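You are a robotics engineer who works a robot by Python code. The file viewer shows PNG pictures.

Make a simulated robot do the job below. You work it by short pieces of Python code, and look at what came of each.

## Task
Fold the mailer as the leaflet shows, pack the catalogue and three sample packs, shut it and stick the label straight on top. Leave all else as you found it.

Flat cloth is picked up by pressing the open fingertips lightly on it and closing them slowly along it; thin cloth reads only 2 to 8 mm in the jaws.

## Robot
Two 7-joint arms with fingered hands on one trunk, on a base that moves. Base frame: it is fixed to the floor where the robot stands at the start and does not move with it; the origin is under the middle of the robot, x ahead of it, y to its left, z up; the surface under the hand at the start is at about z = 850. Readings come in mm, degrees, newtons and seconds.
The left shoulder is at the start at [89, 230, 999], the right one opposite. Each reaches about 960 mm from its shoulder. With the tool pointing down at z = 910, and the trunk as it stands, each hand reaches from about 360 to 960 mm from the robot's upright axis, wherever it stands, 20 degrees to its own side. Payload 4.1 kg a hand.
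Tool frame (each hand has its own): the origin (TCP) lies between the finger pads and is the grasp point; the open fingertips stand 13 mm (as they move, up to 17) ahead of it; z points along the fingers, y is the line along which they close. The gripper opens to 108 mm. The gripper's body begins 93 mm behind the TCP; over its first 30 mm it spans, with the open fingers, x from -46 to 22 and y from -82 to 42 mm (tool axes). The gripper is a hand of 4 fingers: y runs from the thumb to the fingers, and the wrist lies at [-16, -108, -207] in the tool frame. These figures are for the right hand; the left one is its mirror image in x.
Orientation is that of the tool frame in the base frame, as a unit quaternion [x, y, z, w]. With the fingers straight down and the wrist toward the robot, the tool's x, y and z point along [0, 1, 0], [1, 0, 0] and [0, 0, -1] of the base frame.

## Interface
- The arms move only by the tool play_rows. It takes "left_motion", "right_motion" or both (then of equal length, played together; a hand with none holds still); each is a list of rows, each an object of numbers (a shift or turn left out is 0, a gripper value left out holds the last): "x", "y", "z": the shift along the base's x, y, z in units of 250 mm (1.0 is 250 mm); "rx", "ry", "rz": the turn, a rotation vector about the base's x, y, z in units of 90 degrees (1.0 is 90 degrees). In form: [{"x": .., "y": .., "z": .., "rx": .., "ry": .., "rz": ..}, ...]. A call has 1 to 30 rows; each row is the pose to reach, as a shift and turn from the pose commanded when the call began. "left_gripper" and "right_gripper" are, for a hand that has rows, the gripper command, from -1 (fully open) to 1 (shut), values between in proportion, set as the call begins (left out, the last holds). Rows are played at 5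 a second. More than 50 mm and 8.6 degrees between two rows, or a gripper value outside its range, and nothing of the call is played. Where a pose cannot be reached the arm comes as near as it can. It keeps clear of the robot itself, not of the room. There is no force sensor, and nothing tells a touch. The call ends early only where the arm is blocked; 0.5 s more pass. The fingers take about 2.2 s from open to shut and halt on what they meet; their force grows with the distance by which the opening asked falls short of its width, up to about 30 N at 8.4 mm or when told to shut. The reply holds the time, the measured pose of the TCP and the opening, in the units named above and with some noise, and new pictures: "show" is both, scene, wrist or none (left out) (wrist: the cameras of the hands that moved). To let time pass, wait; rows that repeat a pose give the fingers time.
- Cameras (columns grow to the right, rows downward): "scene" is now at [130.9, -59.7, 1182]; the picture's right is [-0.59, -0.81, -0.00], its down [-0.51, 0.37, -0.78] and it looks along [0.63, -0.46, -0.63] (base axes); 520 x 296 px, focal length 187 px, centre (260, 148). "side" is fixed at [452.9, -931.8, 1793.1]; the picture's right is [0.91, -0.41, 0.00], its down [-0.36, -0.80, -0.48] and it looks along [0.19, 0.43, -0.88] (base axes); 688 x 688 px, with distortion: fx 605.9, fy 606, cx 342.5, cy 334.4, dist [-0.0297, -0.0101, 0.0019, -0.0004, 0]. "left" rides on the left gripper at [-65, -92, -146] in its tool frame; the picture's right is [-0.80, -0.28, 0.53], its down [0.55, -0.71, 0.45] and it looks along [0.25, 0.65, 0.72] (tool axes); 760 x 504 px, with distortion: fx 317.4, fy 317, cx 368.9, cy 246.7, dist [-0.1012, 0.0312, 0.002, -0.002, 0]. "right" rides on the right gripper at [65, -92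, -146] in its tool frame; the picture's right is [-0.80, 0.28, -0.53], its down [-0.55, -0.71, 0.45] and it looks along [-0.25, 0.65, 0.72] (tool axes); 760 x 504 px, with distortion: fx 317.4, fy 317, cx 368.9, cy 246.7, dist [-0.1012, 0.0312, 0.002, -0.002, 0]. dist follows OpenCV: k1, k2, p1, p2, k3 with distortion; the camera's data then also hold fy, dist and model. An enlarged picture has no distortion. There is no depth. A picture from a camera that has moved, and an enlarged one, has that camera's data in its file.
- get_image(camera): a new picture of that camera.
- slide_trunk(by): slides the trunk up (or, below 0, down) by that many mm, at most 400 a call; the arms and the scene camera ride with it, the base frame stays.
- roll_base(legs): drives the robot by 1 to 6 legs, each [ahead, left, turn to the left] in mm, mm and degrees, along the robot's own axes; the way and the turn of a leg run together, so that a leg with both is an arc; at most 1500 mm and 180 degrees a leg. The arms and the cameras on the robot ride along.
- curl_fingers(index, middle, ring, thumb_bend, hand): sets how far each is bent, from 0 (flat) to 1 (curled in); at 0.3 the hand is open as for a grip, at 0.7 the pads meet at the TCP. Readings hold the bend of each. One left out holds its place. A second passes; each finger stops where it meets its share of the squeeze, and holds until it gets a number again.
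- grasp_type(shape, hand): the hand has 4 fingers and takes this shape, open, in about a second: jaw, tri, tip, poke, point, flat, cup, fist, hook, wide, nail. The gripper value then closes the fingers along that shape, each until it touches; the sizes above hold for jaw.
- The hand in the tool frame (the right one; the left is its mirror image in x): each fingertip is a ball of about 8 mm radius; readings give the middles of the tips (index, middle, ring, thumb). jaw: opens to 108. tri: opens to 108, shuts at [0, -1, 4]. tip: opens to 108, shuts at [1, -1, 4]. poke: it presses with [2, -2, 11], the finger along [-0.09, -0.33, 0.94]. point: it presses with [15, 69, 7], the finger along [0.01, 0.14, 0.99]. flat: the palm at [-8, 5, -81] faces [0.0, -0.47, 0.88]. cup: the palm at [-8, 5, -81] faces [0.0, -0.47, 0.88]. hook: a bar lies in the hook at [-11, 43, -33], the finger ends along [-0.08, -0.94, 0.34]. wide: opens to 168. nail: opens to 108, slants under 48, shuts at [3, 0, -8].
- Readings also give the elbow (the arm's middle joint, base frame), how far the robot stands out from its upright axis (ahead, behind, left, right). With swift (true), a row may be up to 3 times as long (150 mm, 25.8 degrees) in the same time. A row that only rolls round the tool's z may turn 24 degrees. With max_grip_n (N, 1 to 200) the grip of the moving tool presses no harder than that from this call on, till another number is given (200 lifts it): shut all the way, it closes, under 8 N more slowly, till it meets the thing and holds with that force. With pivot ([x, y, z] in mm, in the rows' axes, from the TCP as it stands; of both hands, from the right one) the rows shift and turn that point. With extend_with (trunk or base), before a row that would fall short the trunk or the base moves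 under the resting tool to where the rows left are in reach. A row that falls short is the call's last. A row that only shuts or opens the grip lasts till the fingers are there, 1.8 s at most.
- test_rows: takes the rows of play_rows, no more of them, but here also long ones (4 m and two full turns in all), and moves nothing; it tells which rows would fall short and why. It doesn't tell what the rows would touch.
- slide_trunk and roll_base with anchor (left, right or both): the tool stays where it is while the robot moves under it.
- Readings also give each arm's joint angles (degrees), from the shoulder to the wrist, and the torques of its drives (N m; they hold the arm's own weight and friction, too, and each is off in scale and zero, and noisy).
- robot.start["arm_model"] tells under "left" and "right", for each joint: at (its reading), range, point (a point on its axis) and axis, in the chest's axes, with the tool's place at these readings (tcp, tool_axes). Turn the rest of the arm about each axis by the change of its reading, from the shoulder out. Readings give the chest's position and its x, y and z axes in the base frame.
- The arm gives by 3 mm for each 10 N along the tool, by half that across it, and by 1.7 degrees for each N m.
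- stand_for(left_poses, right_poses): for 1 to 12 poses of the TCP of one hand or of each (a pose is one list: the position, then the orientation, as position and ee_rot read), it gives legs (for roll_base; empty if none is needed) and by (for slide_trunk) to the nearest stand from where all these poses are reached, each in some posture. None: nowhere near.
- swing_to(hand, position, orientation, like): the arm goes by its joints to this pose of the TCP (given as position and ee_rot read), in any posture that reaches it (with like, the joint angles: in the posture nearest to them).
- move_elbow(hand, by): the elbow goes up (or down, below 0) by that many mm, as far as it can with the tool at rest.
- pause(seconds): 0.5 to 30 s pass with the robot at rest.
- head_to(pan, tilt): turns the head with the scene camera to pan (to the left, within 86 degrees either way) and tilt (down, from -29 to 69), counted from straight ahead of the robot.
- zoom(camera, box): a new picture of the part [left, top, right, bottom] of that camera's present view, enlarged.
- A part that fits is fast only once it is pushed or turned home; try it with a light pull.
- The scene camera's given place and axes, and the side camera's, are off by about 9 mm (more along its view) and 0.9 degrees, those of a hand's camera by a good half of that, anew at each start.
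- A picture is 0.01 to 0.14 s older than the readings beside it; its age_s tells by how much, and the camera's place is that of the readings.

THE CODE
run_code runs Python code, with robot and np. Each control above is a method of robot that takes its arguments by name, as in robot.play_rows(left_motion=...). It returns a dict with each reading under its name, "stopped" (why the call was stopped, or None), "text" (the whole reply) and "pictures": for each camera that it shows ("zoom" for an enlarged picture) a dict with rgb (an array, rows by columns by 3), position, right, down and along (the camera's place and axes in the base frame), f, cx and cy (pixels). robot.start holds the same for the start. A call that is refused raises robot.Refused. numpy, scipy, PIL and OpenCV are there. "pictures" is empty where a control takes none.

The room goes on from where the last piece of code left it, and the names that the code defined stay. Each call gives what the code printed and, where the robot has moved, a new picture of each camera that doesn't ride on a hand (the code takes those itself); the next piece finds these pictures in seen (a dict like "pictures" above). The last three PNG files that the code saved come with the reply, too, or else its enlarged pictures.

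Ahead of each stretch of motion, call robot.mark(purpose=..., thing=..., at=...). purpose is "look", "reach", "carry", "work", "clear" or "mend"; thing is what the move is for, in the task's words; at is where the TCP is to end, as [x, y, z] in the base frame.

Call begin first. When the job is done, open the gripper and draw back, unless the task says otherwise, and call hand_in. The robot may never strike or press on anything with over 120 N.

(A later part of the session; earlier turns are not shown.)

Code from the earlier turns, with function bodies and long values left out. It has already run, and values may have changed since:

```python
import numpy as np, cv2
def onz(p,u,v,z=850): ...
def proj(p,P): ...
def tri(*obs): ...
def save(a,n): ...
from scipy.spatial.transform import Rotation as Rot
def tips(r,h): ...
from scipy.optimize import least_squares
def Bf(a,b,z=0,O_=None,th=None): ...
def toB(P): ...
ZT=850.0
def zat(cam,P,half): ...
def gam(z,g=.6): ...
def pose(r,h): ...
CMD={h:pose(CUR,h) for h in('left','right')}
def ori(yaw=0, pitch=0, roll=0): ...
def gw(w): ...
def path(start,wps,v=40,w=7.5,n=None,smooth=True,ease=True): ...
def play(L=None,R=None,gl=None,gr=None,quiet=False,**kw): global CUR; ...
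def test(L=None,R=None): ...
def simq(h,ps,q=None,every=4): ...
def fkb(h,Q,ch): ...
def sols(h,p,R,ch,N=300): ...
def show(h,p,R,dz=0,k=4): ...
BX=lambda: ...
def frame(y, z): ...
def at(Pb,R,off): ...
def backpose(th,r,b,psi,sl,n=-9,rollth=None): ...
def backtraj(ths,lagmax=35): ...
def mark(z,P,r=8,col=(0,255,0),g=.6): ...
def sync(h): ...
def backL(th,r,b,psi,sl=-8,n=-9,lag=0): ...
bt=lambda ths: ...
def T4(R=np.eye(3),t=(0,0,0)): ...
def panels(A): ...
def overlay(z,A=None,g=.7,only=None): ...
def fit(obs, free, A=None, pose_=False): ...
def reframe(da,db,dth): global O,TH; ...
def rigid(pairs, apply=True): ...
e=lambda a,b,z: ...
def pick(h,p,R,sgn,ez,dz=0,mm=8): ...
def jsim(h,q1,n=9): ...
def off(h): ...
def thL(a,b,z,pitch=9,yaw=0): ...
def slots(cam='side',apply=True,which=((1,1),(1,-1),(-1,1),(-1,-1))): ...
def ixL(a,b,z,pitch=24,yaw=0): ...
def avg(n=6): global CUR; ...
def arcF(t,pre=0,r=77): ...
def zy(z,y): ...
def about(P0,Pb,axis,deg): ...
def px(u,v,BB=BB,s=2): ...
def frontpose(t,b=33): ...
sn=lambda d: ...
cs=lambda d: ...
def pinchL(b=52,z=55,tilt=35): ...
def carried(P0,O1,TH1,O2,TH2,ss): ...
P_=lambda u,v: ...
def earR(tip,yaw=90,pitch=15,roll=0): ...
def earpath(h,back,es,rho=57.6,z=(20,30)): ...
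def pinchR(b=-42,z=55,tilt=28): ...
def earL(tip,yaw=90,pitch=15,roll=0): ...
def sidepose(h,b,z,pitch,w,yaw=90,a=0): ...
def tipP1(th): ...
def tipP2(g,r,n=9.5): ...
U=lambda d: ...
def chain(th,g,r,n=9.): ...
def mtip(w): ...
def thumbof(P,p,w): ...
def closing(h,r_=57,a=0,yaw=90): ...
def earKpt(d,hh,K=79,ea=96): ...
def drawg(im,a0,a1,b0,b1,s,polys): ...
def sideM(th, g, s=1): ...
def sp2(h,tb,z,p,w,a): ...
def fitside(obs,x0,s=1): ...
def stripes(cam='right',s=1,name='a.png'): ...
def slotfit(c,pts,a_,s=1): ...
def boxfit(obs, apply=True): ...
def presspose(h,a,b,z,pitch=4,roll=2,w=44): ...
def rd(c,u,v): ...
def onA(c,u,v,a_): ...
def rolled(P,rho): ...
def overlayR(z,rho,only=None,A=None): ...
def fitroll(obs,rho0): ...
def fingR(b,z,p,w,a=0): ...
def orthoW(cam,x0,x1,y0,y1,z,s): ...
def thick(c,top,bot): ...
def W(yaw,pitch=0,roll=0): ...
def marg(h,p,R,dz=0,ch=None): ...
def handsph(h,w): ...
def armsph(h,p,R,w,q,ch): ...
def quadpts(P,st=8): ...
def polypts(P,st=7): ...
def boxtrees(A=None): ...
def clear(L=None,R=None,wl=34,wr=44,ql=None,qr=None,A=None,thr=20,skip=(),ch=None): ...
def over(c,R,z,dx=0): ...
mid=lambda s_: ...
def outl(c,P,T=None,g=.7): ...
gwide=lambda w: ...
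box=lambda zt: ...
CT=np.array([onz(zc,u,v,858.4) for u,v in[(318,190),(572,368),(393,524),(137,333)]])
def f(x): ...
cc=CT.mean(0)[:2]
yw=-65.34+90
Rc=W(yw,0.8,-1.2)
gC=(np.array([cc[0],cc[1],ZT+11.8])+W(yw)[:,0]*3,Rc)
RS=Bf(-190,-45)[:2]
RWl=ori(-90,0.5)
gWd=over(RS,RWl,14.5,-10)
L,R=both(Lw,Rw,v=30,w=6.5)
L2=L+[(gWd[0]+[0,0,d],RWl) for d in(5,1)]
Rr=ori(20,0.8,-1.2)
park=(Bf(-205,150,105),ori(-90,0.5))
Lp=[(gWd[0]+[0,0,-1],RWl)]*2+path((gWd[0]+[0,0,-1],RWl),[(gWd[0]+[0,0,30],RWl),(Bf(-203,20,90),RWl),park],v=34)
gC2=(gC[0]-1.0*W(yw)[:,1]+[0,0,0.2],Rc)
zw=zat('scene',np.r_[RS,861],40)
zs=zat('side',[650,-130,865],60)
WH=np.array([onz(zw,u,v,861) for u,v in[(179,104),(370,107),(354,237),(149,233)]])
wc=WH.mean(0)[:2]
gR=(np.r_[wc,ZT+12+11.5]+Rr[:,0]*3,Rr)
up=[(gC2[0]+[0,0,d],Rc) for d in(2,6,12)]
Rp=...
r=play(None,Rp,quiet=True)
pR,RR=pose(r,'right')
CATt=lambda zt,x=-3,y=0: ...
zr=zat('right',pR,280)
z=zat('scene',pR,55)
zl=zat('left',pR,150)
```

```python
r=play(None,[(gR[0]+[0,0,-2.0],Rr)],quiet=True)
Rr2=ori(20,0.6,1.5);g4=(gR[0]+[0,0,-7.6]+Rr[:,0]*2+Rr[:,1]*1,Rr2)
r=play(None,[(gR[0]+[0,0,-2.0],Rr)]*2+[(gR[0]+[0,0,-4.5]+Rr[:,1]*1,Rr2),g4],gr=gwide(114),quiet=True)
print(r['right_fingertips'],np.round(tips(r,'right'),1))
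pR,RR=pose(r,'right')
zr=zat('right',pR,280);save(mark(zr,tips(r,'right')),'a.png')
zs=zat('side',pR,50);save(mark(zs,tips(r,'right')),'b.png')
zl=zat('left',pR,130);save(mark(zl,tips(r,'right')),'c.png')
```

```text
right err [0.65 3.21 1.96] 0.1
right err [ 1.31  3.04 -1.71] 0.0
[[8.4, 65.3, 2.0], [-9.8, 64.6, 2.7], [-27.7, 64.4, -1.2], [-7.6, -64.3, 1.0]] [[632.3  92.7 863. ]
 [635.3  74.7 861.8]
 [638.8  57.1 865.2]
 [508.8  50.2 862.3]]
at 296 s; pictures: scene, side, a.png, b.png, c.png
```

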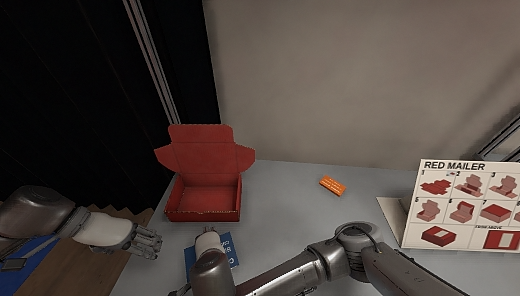

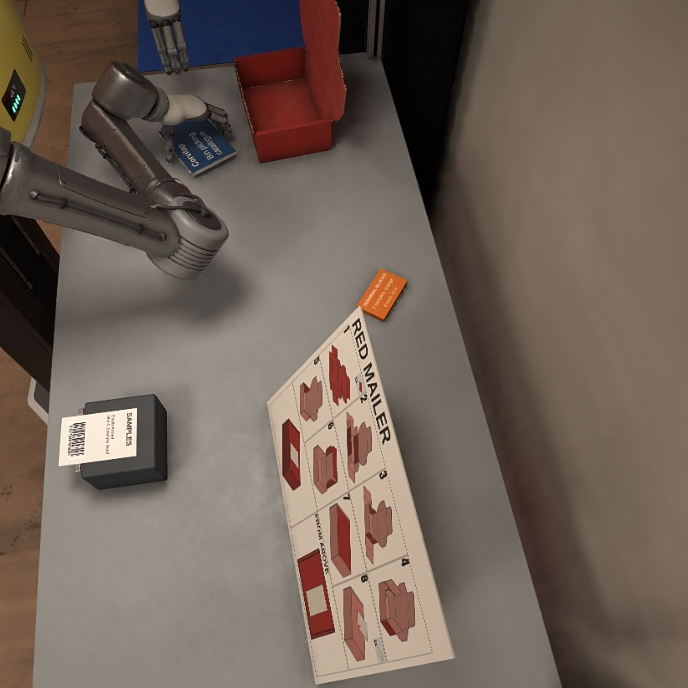

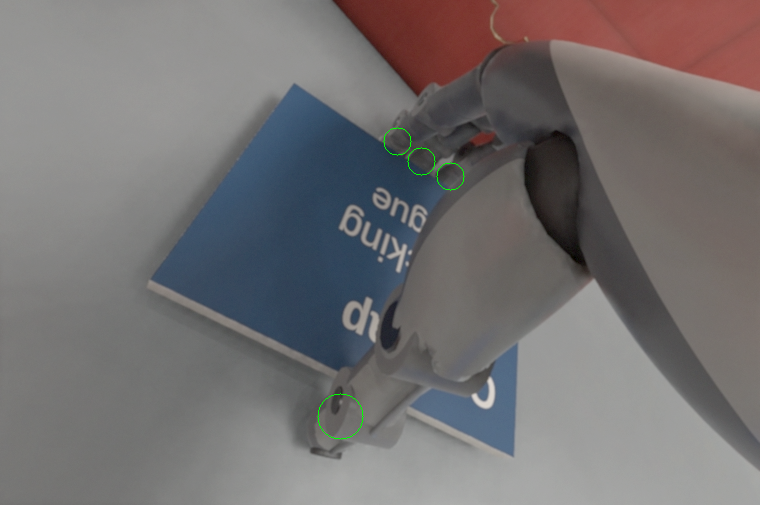

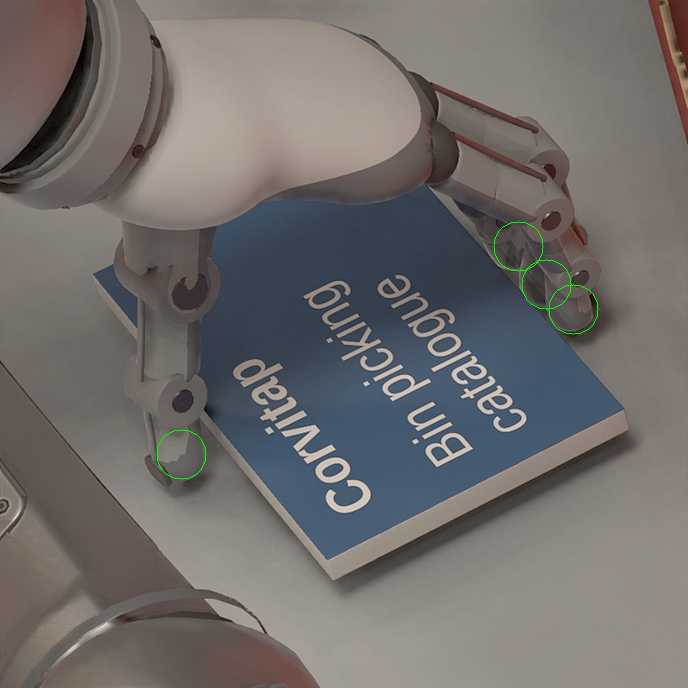

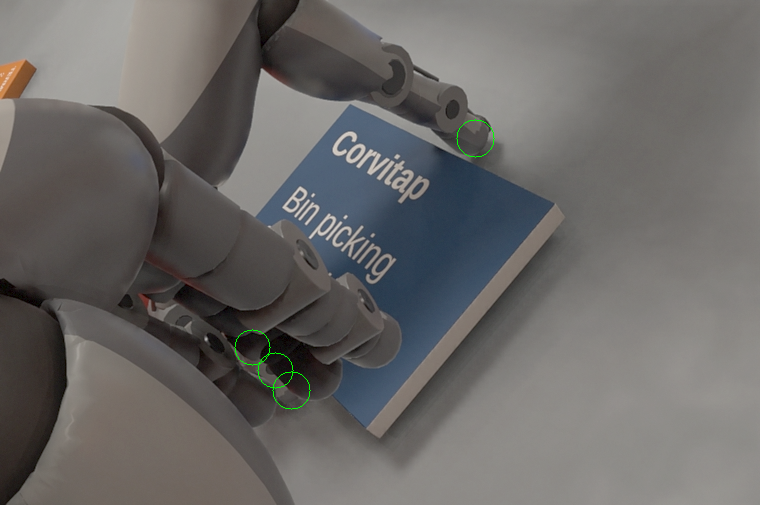

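```python
g5=(g4[0]+[0,0,2.8],Rr2)
r=play(None,[g5],quiet=True)
r=play(None,[g5],gr=1,max_grip_n=13,quiet=True);print(r['right_fingertips'],np.round(tips(r,'right'),1))
robot.mark(purpose='carry',thing='catalogue',at=Bf(-2,3,16).tolist())
r=play(None,[(g5[0]+[0,0,d],Rr2) for d in(3,10,20)],quiet=True);print(r['right_fingertips'],r['right_gripper_width'])
pR,RR=pose(r,'right')
zr=zat('right',pR,280);save(mark(zr,tips(r,'right')),'a.png')
zs=zat('side',pR,50);save(mark(zs,tips(r,'right')),'b.png')
zl=zat('left',pR,130);save(mark(zl,tips(r,'right')),'c.png')
```

```text
right err [ 0.65  2.04 -0.01] 0.0
right err [-0.61  2.36 -1.11] 0.3
[[9.0, 58.8, 4.8], [-10.8, 57.1, 4.4], [-26.8, 57.3, 0.4], [-6.9, -62.3, 2.5]] [[623.9  91.4 863.8]
 [626.2  71.7 863.7]
 [629.7  56.  867.3]
 [508.5  51.1 863.9]]
right err [ 0.58  3.24 -0.01] 0.2
[[9.0, 58.8, 4.8], [-10.8, 57.1, 4.4], [-26.8, 57.3, 0.4], [-6.3, -60.7, 1.6]] 105.7
at 300 s; pictures: scene, side, a.png, b.png, c.png
```

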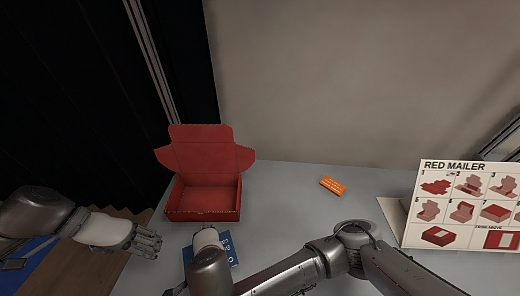

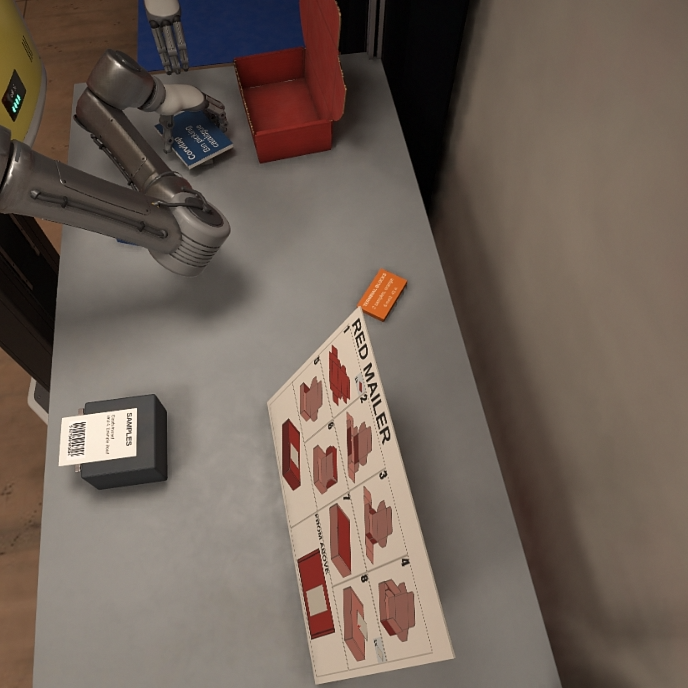

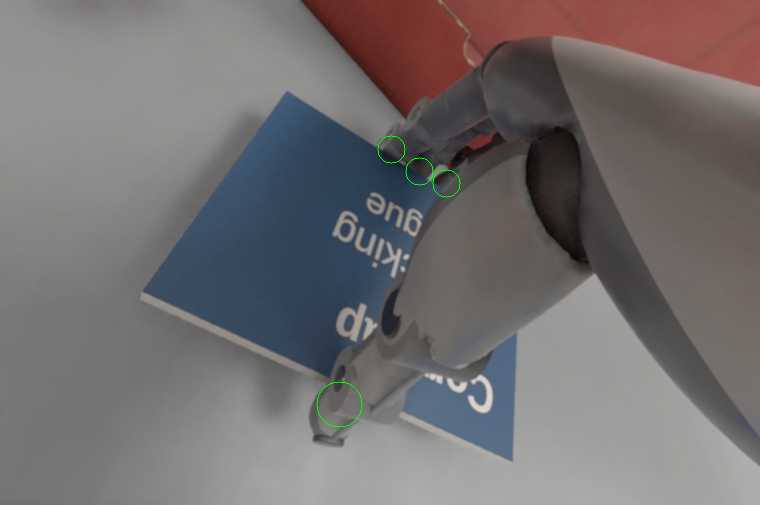

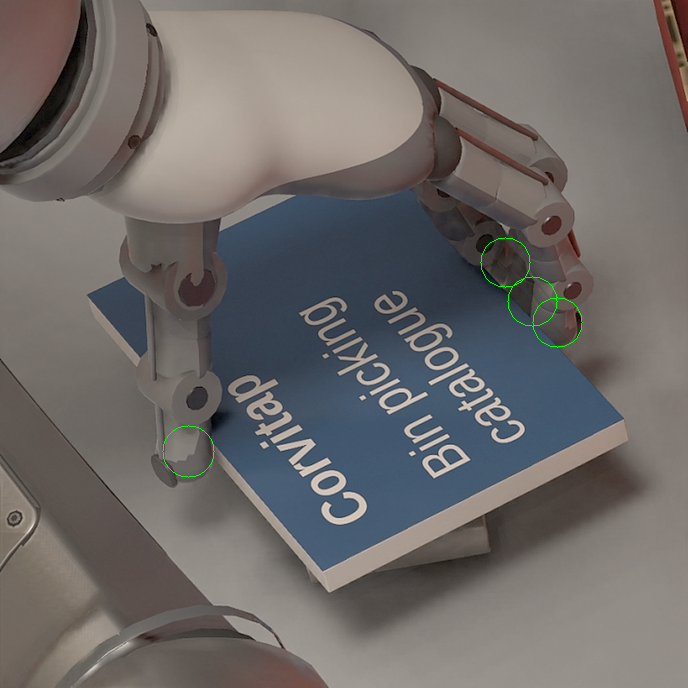

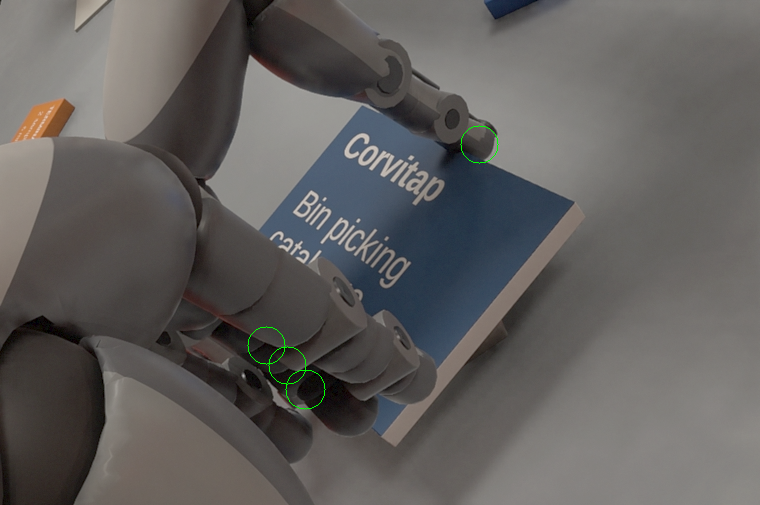

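```python
XT=[]
for ob in[((zs,88,294),(zr,142,291),(zl,574,201)),((zs,325,571),(zr,512,459),(zl,362,106)),((zr,287,91),(zl,382,436))]:
    X,res=tri(*ob);XT.append((X-pR)@RR);print(np.round(XT[-1],1),res)
def f(x):
    Q=Rot.from_rotvec(np.radians(x[3:6])).as_matrix();P=(CATt(0,0,0)@Q.T+x[:3])@RR.T+pR
    return np.r_[proj(zr,P[0])-[287,91],proj(zr,P[3])-[142,291],proj(zr,P[2])-[512,459],proj(zs,P[3])-[88,294],proj(zs,P[2])-[325,571],proj(zs,P[1])-[623,419]]
s=least_squares(f,[0,0,0,0,0,0]);print(s.x,np.round(s.fun,1))
```

```text
[ 66.5 -55.4  -1.9] [0.7, 2.4, 2.4]
[-80.5 -52.5  -7.8] [0.5, 1.8, 2.2]
[68.7 48.6  0.1] [2.0, 2.0]
[-4.65 -2.15 -1.87  1.12 -2.99 -0.99] [-0.6 -0.5  1.4 -1.4 -0.1 -0.3 -2.2  1.5 -2.   0.4  2.2 -0.4]
at 300 s; pictures: none, as the robot has not moved
```

```python
Rcat=ori(0,0.2,2.5)
Rp=path(CMD['right'],[(Bf(-182,-32,88),ori(15,.4,2)),(Bf(-130,-14,112),ori(7,.2,2.5)),(Bf(-35,1,112),ori(1,.2,2.5)),(Bf(-3,3,98),Rcat)],v=28)
print(len(Rp));clear(None,Rp,wr=104,thr=14)
robot.mark(purpose='carry',thing='catalogue',at=Bf(-2,3,17).tolist())
r=play(None,Rp);print(r['right_fingertips'],toB(tips(r,'right')))
pR,RR=pose(r,'right')
zr=zat('right',pR,330);save(overlay(zr,only=['F','K','iL','iR']),'a.png')
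zs=zat('side',Bf(0,0,60),80);save(overlay(zs,only=['F','K','oL','oR']),'b.png')
zl=zat('left',Bf(0,0,60),200);save(overlay(zl,only=['F','K','oL','oR']),'c.png')
```

```text
10
9 r15-F 13
q {'left': [-28, 114, -34, 130, -16, 19, 50], 'right': [59, -7, -76, 88, 17, -92, 87]}
t 302.2 stopped None
left [587.0, 255.7, 953.3] B [-205.32  148.72  103.3 ] w 105.2 jaw q [-27.2, 113.7, -35.9, 130.6, -14.3, 18.5, 47.3] elb [497.2, 525.7, 1431.0]
right [766.9, 82.7, 948.2] B [-2.84  2.8  98.2 ] w 105.9 wide q [79.1, -1.9, -93.1, 91.9, 35.7, -82.8, 109.2] elb [584.3, -255.3, 1214.6]
right joints allow a turn about the tool's z of: [50.0, -80.0]
right err [ 0.16 -0.2   0.2 ] 0.7
[[8.5, 58.8, 5.0], [-10.8, 57.1, 4.4], [-26.8, 57.3, 0.4], [-6.3, -60.7, 1.6]] [[ 56.07  10.96  94.02]
 [ 54.2   -8.34  93.88]
 [ 54.23 -24.48  97.28]
 [-63.57  -2.9   95.85]]
at 302 s; pictures: scene, side, a.png, b.png, c.png
```

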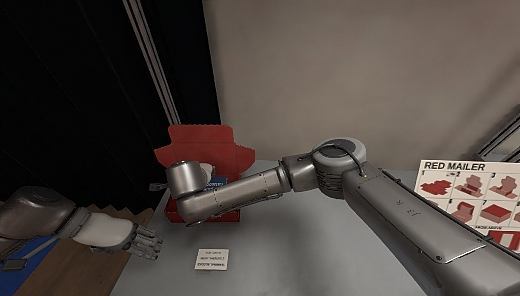

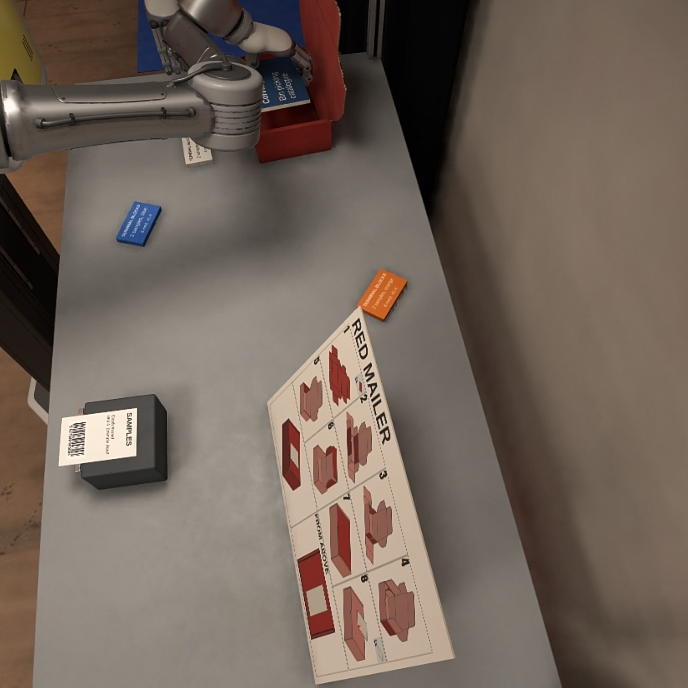

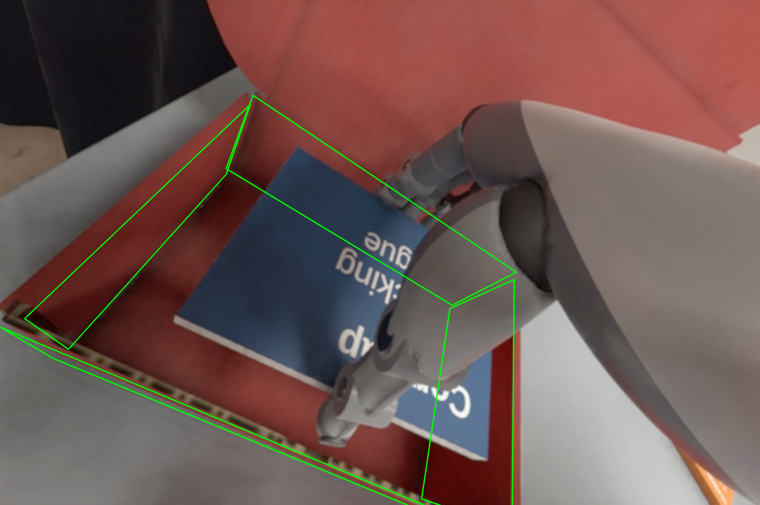

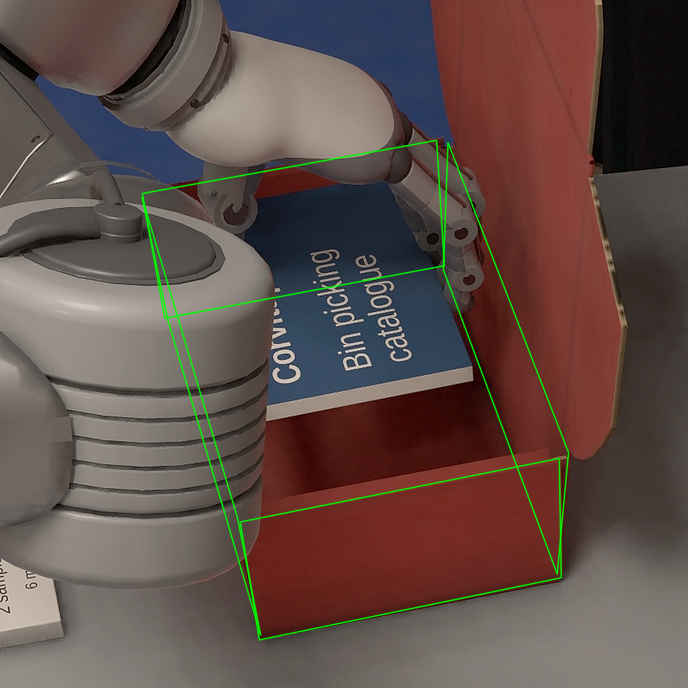

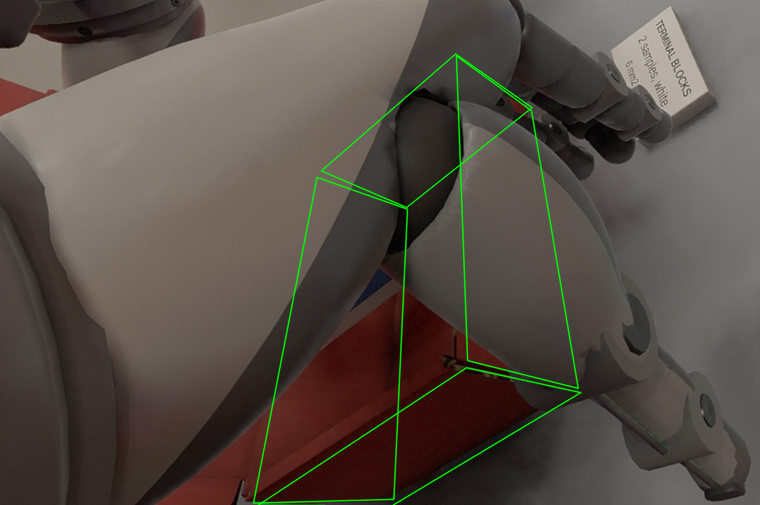

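```python
Rp=path(CMD['right'],[(Bf(-1,3.5,70),Rcat),(Bf(-1.3,4,18),Rcat)],v=16)
r=play(None,Rp);print(r['right_fingertips'],toB(tips(r,'right')),r['right_joint torques'])
pR,RR=pose(r,'right')
zr=zat('right',pR,330);save(overlay(zr,only=['F','K','iL','iR']),'a.png')
zs=zat('side',Bf(0,0,60),80);save(overlay(zs,only=['F','K','oL','oR']),'b.png')
```

```text
t 304.6 stopped None
left [587.2, 255.8, 953.3] B [-205.14  148.85  103.3 ] w 105.2 jaw q [-27.0, 113.8, -36.1, 130.7, -13.9, 18.5, 47.0] elb [497.7, 522.2, 1430.8]
right [767.9, 84.5, 867.9] B [-2.1   4.72 17.9 ] w 106.7 wide q [74.1, -5.4, -100.9, 82.7, 31.3, -75.0, 111.6] elb [567.3, -238.6, 1172.9]
right joints allow a turn about the tool's z of: [40.0, -130.0]
right err [-0.8   0.72 -0.1 ] 0.6
[[7.7, 59.1, 4.2], [-9.6, 57.7, 5.0], [-28.1, 57.5, -0.8], [-7.3, -59.9, 1.1]] [[ 57.09  12.05  14.42]
 [ 55.55  -5.19  12.94]
 [ 55.15 -23.9   18.01]
 [-62.05  -2.    16.1 ]] [20.49, 0.27, 6.11, 2.57, -1.79, -0.37, 0.5]
at 305 s; pictures: scene, side, a.png, b.png
```

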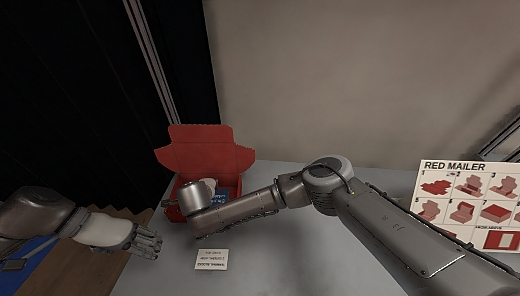

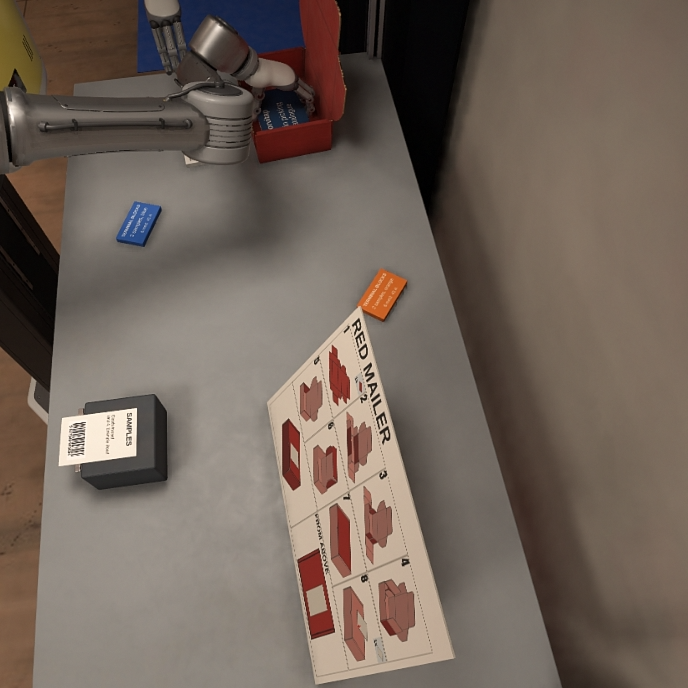

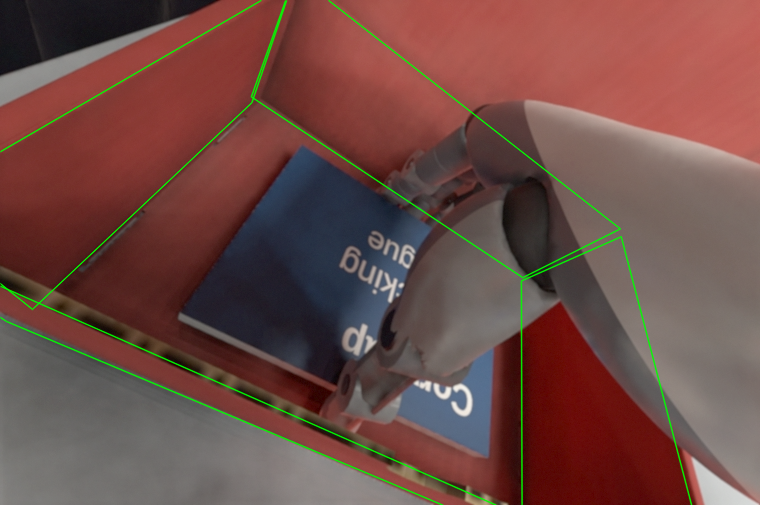

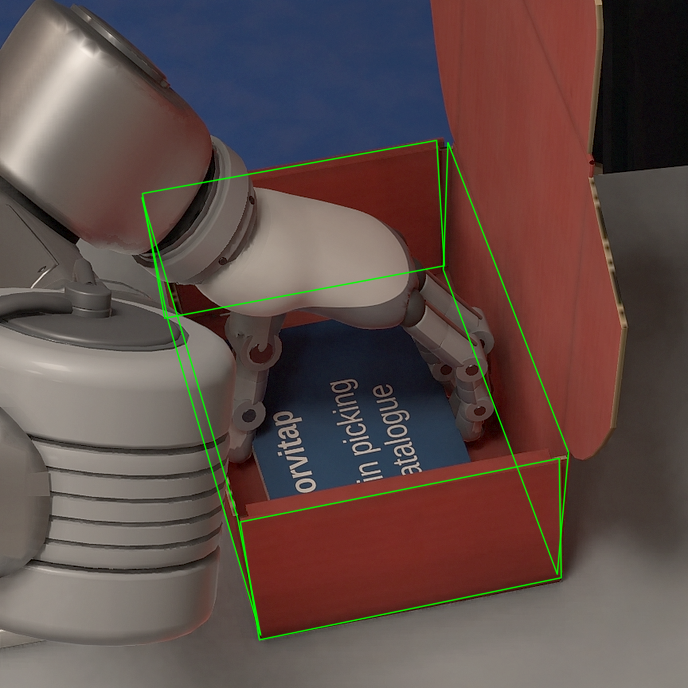

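```python
zo=zat('side',[767.6,-427.8,861],30);save(gam(zo,.7),'a.png')
zw=zat('scene',np.r_[RS,861],40);save(gam(zw,.7),'b.png')
Ro=W(36.2-90,1.2,0);gO=over([767.6,-427.8],Ro,13.6,8)
RW2=ori(-92,1.2);gW2=over(wc,RW2,14.0,-8)
p0,R0=CMD['right']
upR=[(p0,R0)]*2+path((p0,R0),[(Bf(-1.5,4,60),R0),(Bf(-3,0,104),R0)],v=24)
Rw=[(Bf(-12,-70,120),ori(-5,.5,2)),(Bf(10,-300,110),ori(-30,1,0)),(gO[0]+[0,0,28],Ro)]
Rp=path(upR[-1],Rw,v=42);print(len(upR),len(Rp))
Lp=path(CMD['left'],[(Bf(-204,30,85),ori(-91,1)),(gW2[0]+[0,0,24],RW2)],n=9)
Lp=[CMD['left']]*(len(upR)+len(Rp)-len(Lp))+Lp;Rp=upR+Rp
q=clear(Lp,Rp,wl=105,wr=108,thr=5);test(Lp,Rp);simq('right',Rp)
```

```text
7 15
0 r5-floor 4; r6-K 4; r16-F -0
1 r5-floor 4; r6-K 4; r16-F -0
2 r16-F 0
3 r16-F 1
4 r16-F 4
q {'left': [15, 70, -49, 127, -106, 43, 146], 'right': [65, 46, -93, 101, 33, -79, 121]}
every row is in reach
left fingertips at the last pose, as now bent (base frame): [[542.0, 9.0, 884.0], [559.0, 4.0, 885.0], [577.0, 0.0, 889.0], [578.0, 123.0, 885.0]]
right fingertips at the last pose, as now bent (base frame): [[815.0, -465.0, 888.0], [800.0, -475.0, 887.0], [785.0, -485.0, 892.0], [733.0, -378.0, 888.0]]
right 3 [ 77  -3 -98  87  33 -77 111] e 0 elbB [-143. -350.  343.] wrB [-110.  -21.  257.]
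right 7 [ 80   3 -93  99  37 -85 112] e 0 elbB [-129. -384.  376.] wrB [-118.  -47.  318.]
right 11 [ 76  18 -93 113  36 -93 120] e 0 elbB [-137. -488.  379.] wrB [-118. -152.  324.]
right 15 [ 72  35 -93 118  35 -95 124] e 0 elbB [-177. -595.  384.] wrB [ -92. -272.  313.]
right 19 [ 67  45 -93 109  33 -85 122] e 0 elbB [-220. -654.  380.] wrB [ -42. -384.  271.]
right 21 [ 65  46 -93 101  33 -79 121] e 0 elbB [-229. -662.  372.] wrB [ -15. -428.  246.]
at 305 s; pictures: scene, side, a.png, b.png
```

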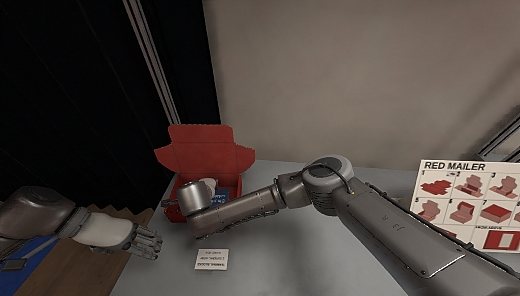

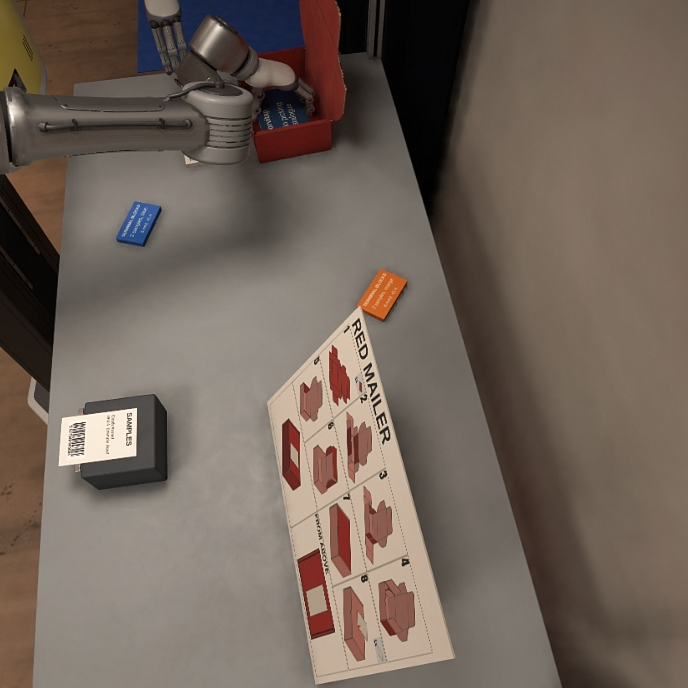

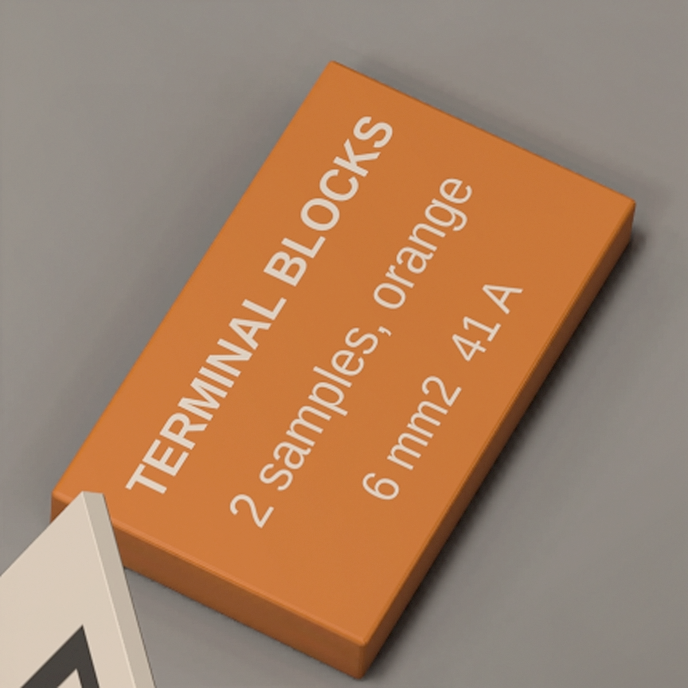

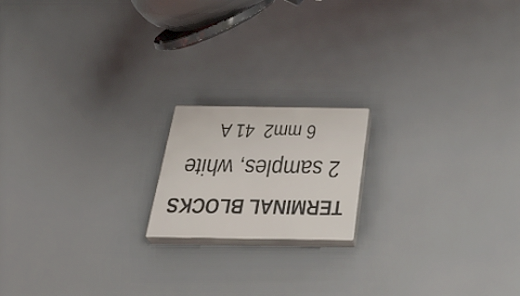

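```python
WH=np.array([onz(zw,u,v,861) for u,v in[(176,106),(370,109),(353,239),(145,236)]]);wc=WH.mean(0)[:2];print(toB(WH))
gW2=over(wc,RW2,14.0,-8)
robot.mark(purpose='clear',thing='catalogue',at=upR[-1][0].tolist())
r=play(None,[upR[0]]+upR,gr=gwide(111),quiet=True);print(r['right_fingertips'])
zr=zat('right',Bf(0,0,10),250);save(overlay(zr,only=['F','K','iL','iR']),'c.png')
```

```text
[[-169.41    0.54   11.  ]
 [-172.86  -94.35   11.  ]
 [-227.79  -91.84   11.  ]
 [-224.42    3.01   11.  ]]
right err [ 0.77  0.66 -0.4 ] 0.6
[[7.9, 61.4, 4.7], [-10.2, 63.5, 4.6], [-27.9, 65.0, -0.6], [-7.8, -63.1, 1.4]]
at 307 s; pictures: scene, side, c.png
```

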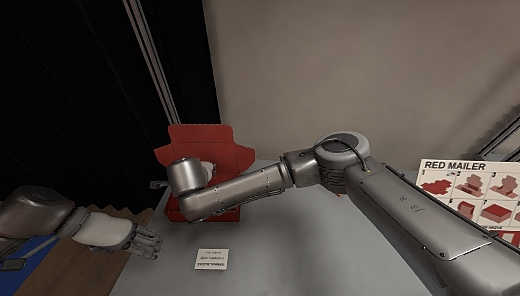

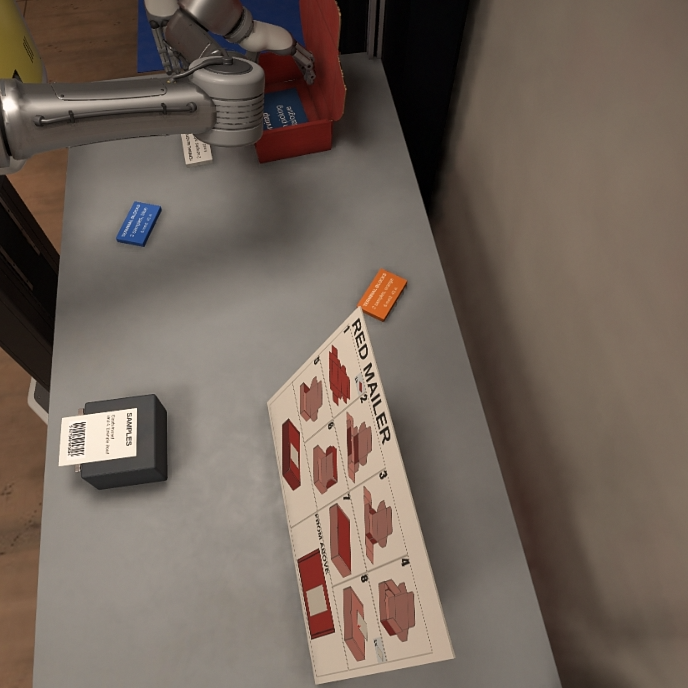

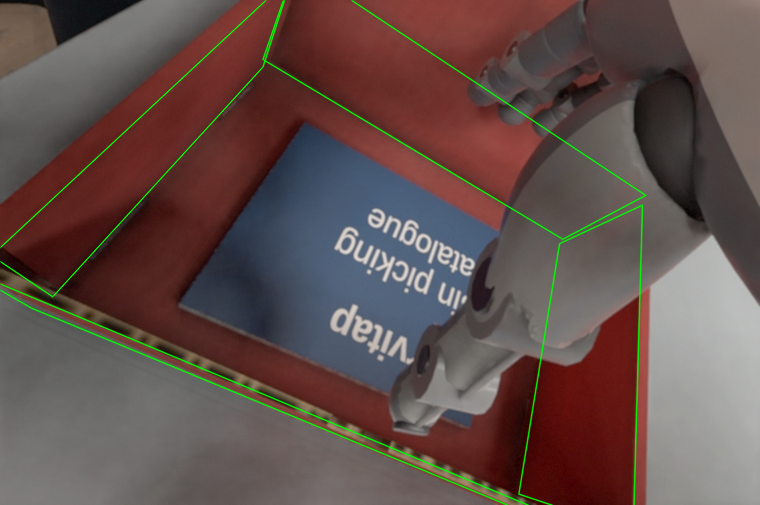

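```python
Rp=path(CMD['right'],Rw,v=42)
Lp=path(CMD['left'],[(Bf(-204,30,85),ori(-91,1)),(gW2[0]+[0,0,24],RW2)],n=9)
Lp=[CMD['left']]*(len(Rp)-len(Lp))+Lp
robot.mark(purpose='reach',thing='orange and white sample packs',at=gO[0].tolist())
r=play(Lp,Rp,gr=gwide(72),gl=gw(108));print(r['right_fingertips'],r['left_fingertips'])
OR=np.array([onz(zo,u,v,861) for u,v in[(331,61),(636,203),(362,646),(51,492)]]);print(OR.mean(0))
zr=zat('right',OR.mean(0),200);save(outl(zr,OR,tips(r,'right')),'a.png')
zl=zat('left',WH.mean(0),200);save(outl(zl,WH,tips(r,'left')),'b.png')
zs=zat('side',Bf(0,0,40),80);save(overlay(zs,only=['F','K','oL','oR']),'c.png')
```

```text
t 311.2 stopped None
left [558.0, 63.7, 886.4] B [-206.98  -45.45   36.4 ] w 107.9 jaw q [13.8, 70.3, -49.2, 127.5, -105.7, 42.6, 144.9] elb [551.6, 493.4, 1169.1]
right [775.9, -423.4, 890.1] B [  77.38 -496.99   40.1 ] w 71.6 wide q [65.3, 44.9, -93.8, 101.3, 33.0, -80.5, 121.3] elb [452.1, -542.9, 1222.8]
left joints allow a turn about the tool's z of: [260.0, -50.0]|right joints allow a turn about the tool's z of: [80.0, -190.0]
left err [-0.36 -0.07 -1.6 ] 0.2
right err [ 1.87 -0.06 -1.5 ] 0.6
[[7.8, 42.9, 4.0], [-10.1, 44.2, 3.8], [-27.0, 43.6, -0.5], [-5.4, -44.4, 2.6]] [[-8.0, 59.7, 4.0], [9.0, 60.7, 4.8], [27.9, 62.6, 0.0], [7.4, -61.7, 2.0]]
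[ 767.91 -427.89  861.  ]
at 311 s; pictures: scene, side, a.png, b.png, c.png
```

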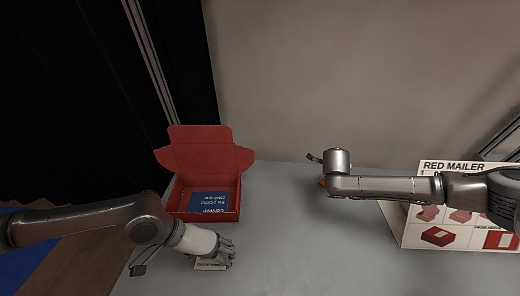

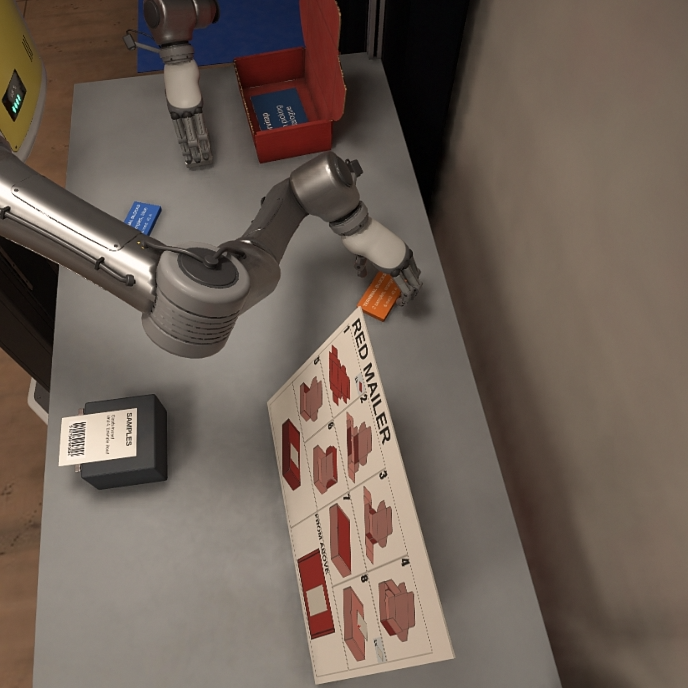

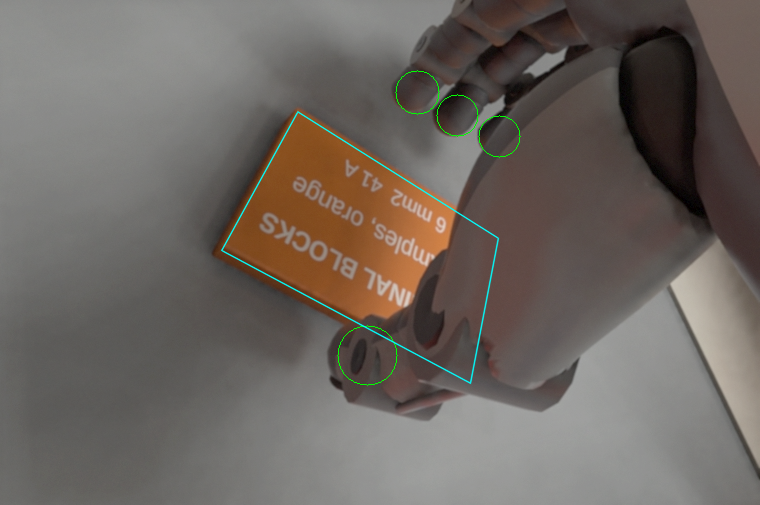

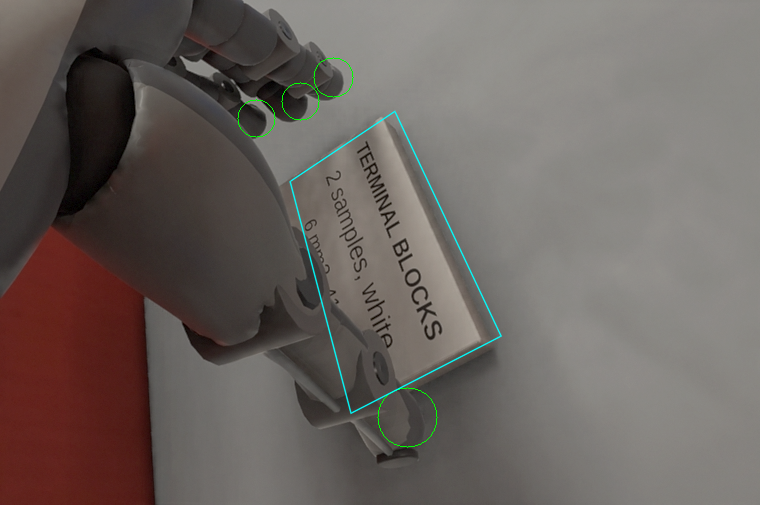

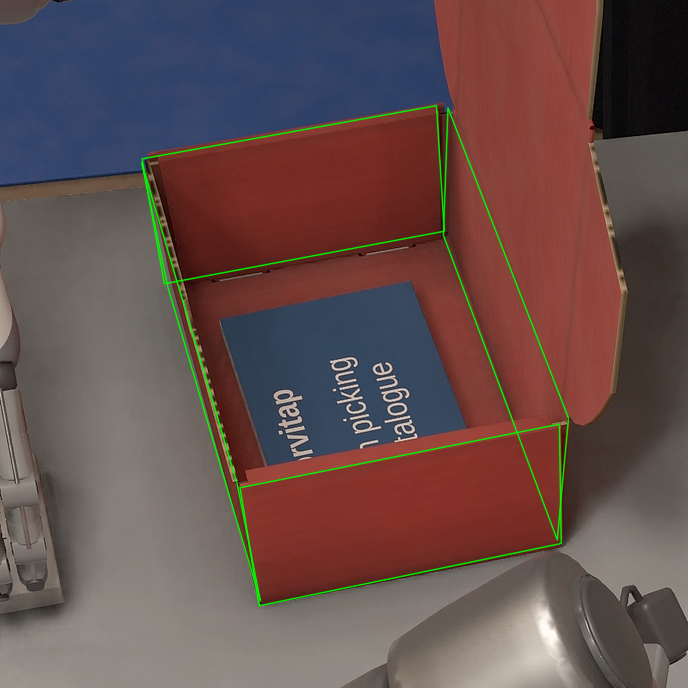

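```python
gW3=(gW2[0]+RW2[:,0]*4+[0,0,1.0],RW2);gO3=(gO[0]-np.array(off('right'))*[.7,.7,.7],Ro)
r=play(path(CMD['left'],[gW3],n=4),path(CMD['right'],[gO3],n=4),quiet=True);print(np.round(tips(r,'left')[:,2],1),np.round(tips(r,'right')[:,2],1))
r=play([gW3],[gO3],gl=1,gr=1,max_grip_n=12,quiet=True);print(r['left_gripper_width'],r['right_gripper_width'],np.round(tips(r,'left')[:,2],1),np.round(tips(r,'right')[:,2],1))
robot.mark(purpose='carry',thing='white and orange sample packs',at=Bf(-8,0,26).tolist())
r=play([(gW3[0]+[0,0,d],RW2) for d in(4,12,24)],[(gO3[0]+[0,0,d],Ro) for d in(4,12,24)],quiet=True);print(r['left_fingertips'],r['right_fingertips'])
zr=zat('right',OR.mean(0)+[0,0,24],150);save(outl(zr,OR+[0,0,24],tips(r,'right')),'a.png')
zl=zat('left',WH.mean(0)+[0,0,24],200);save(outl(zl,WH+[0,0,24]+RW2[:,0]*4,tips(r,'left')),'b.png')
zs=zat('side',OR.mean(0)+[0,0,24],40);save(outl(zs,OR+[0,0,24],tips(r,'right')),'c.png')
```

```text
left err [0.99 0.12 0.  ] 0.2
right err [ 0.09  1.78 -0.25] 0.4
[862.3 861.4 866.2 861.7] [861.5 861.8 866.1 860.7]
left err [ 1.04 -0.27 -0.5 ] 0.1
right err [-0.04  1.96  0.15] 0.4
97.8 52.3 [862.1 861.7 864.5 861.6] [861.6 861.1 864.6 861.4]
left err [ 0.51  0.66 -0.2 ] 0.1
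right err [-0.59  2.29  0.05] 0.5
[[-8.0, 51.1, 6.5], [9.6, 49.2, 3.7], [27.8, 49.4, 1.3], [6.8, -56.0, 3.4]] [[7.7, 32.2, 4.0], [-10.7, 32.8, 4.3], [-26.7, 32.7, 0.6], [-3.4, -33.6, 3.1]]
at 315 s; pictures: scene, side, a.png, b.png, c.png
```

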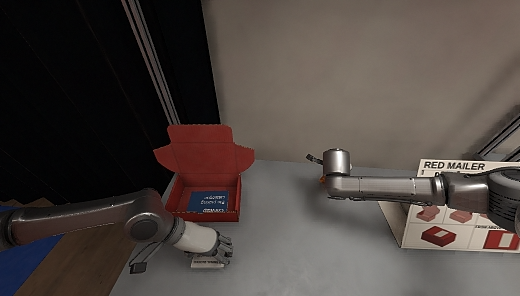

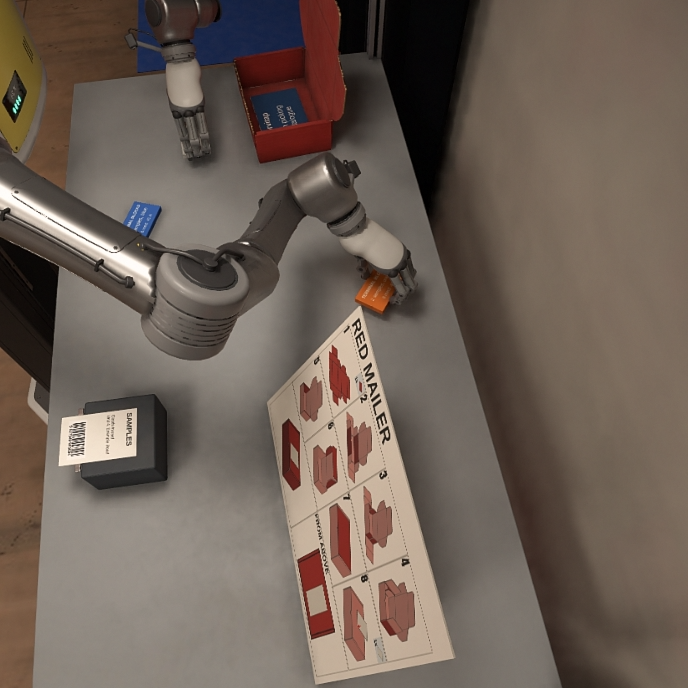

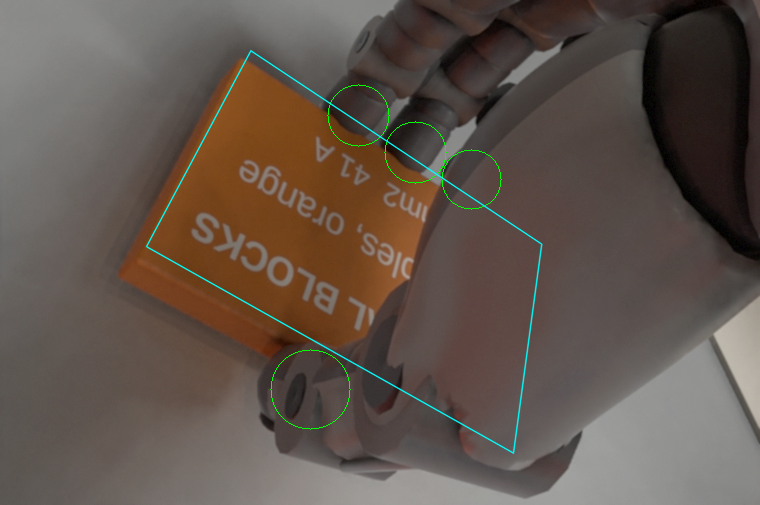

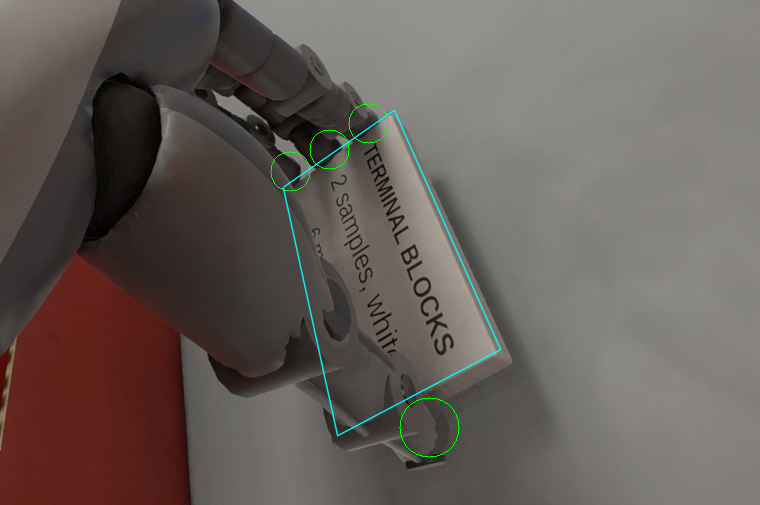

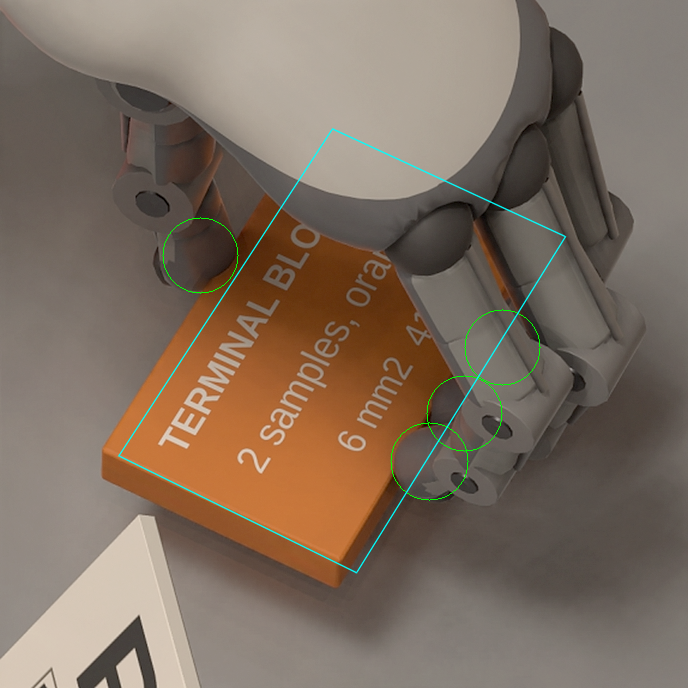

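```python
robot.mark(purpose='mend',thing='white and orange sample packs',at=gW3[0].tolist())
r=play([(gW3[0]+[0,0,d],RW2) for d in(12,3,0)],[(gO3[0]+[0,0,d],Ro) for d in(12,3,0)],quiet=True)
RW3=ori(-92,0.7,-1.5);Ro3=W(36.2-90,0.7,1.5)
gW4=(gW3[0]+[0,0,-2.0],RW3);gO4=(gO3[0]+[0,0,-1.9],Ro3)
r=play([gW3,gW3,gW4],[gO3,gO3,gO4],gl=gw(102),gr=gwide(62),quiet=True);print(np.round(tips(r,'left')[:,2],1),np.round(tips(r,'right')[:,2],1))
```

```text
left err [ 0.1   0.71 -1.1 ] 0.1
right err [ 1.33  0.84 -1.05] 0.6
left err [-0.17  0.46  0.2 ] 0.2
right err [-0.38 -0.61  1.05] 0.4
[857.9 859.5 862.8 859.3] [859.4 860.6 863.8 860.8]
at 318 s; pictures: scene, side
```

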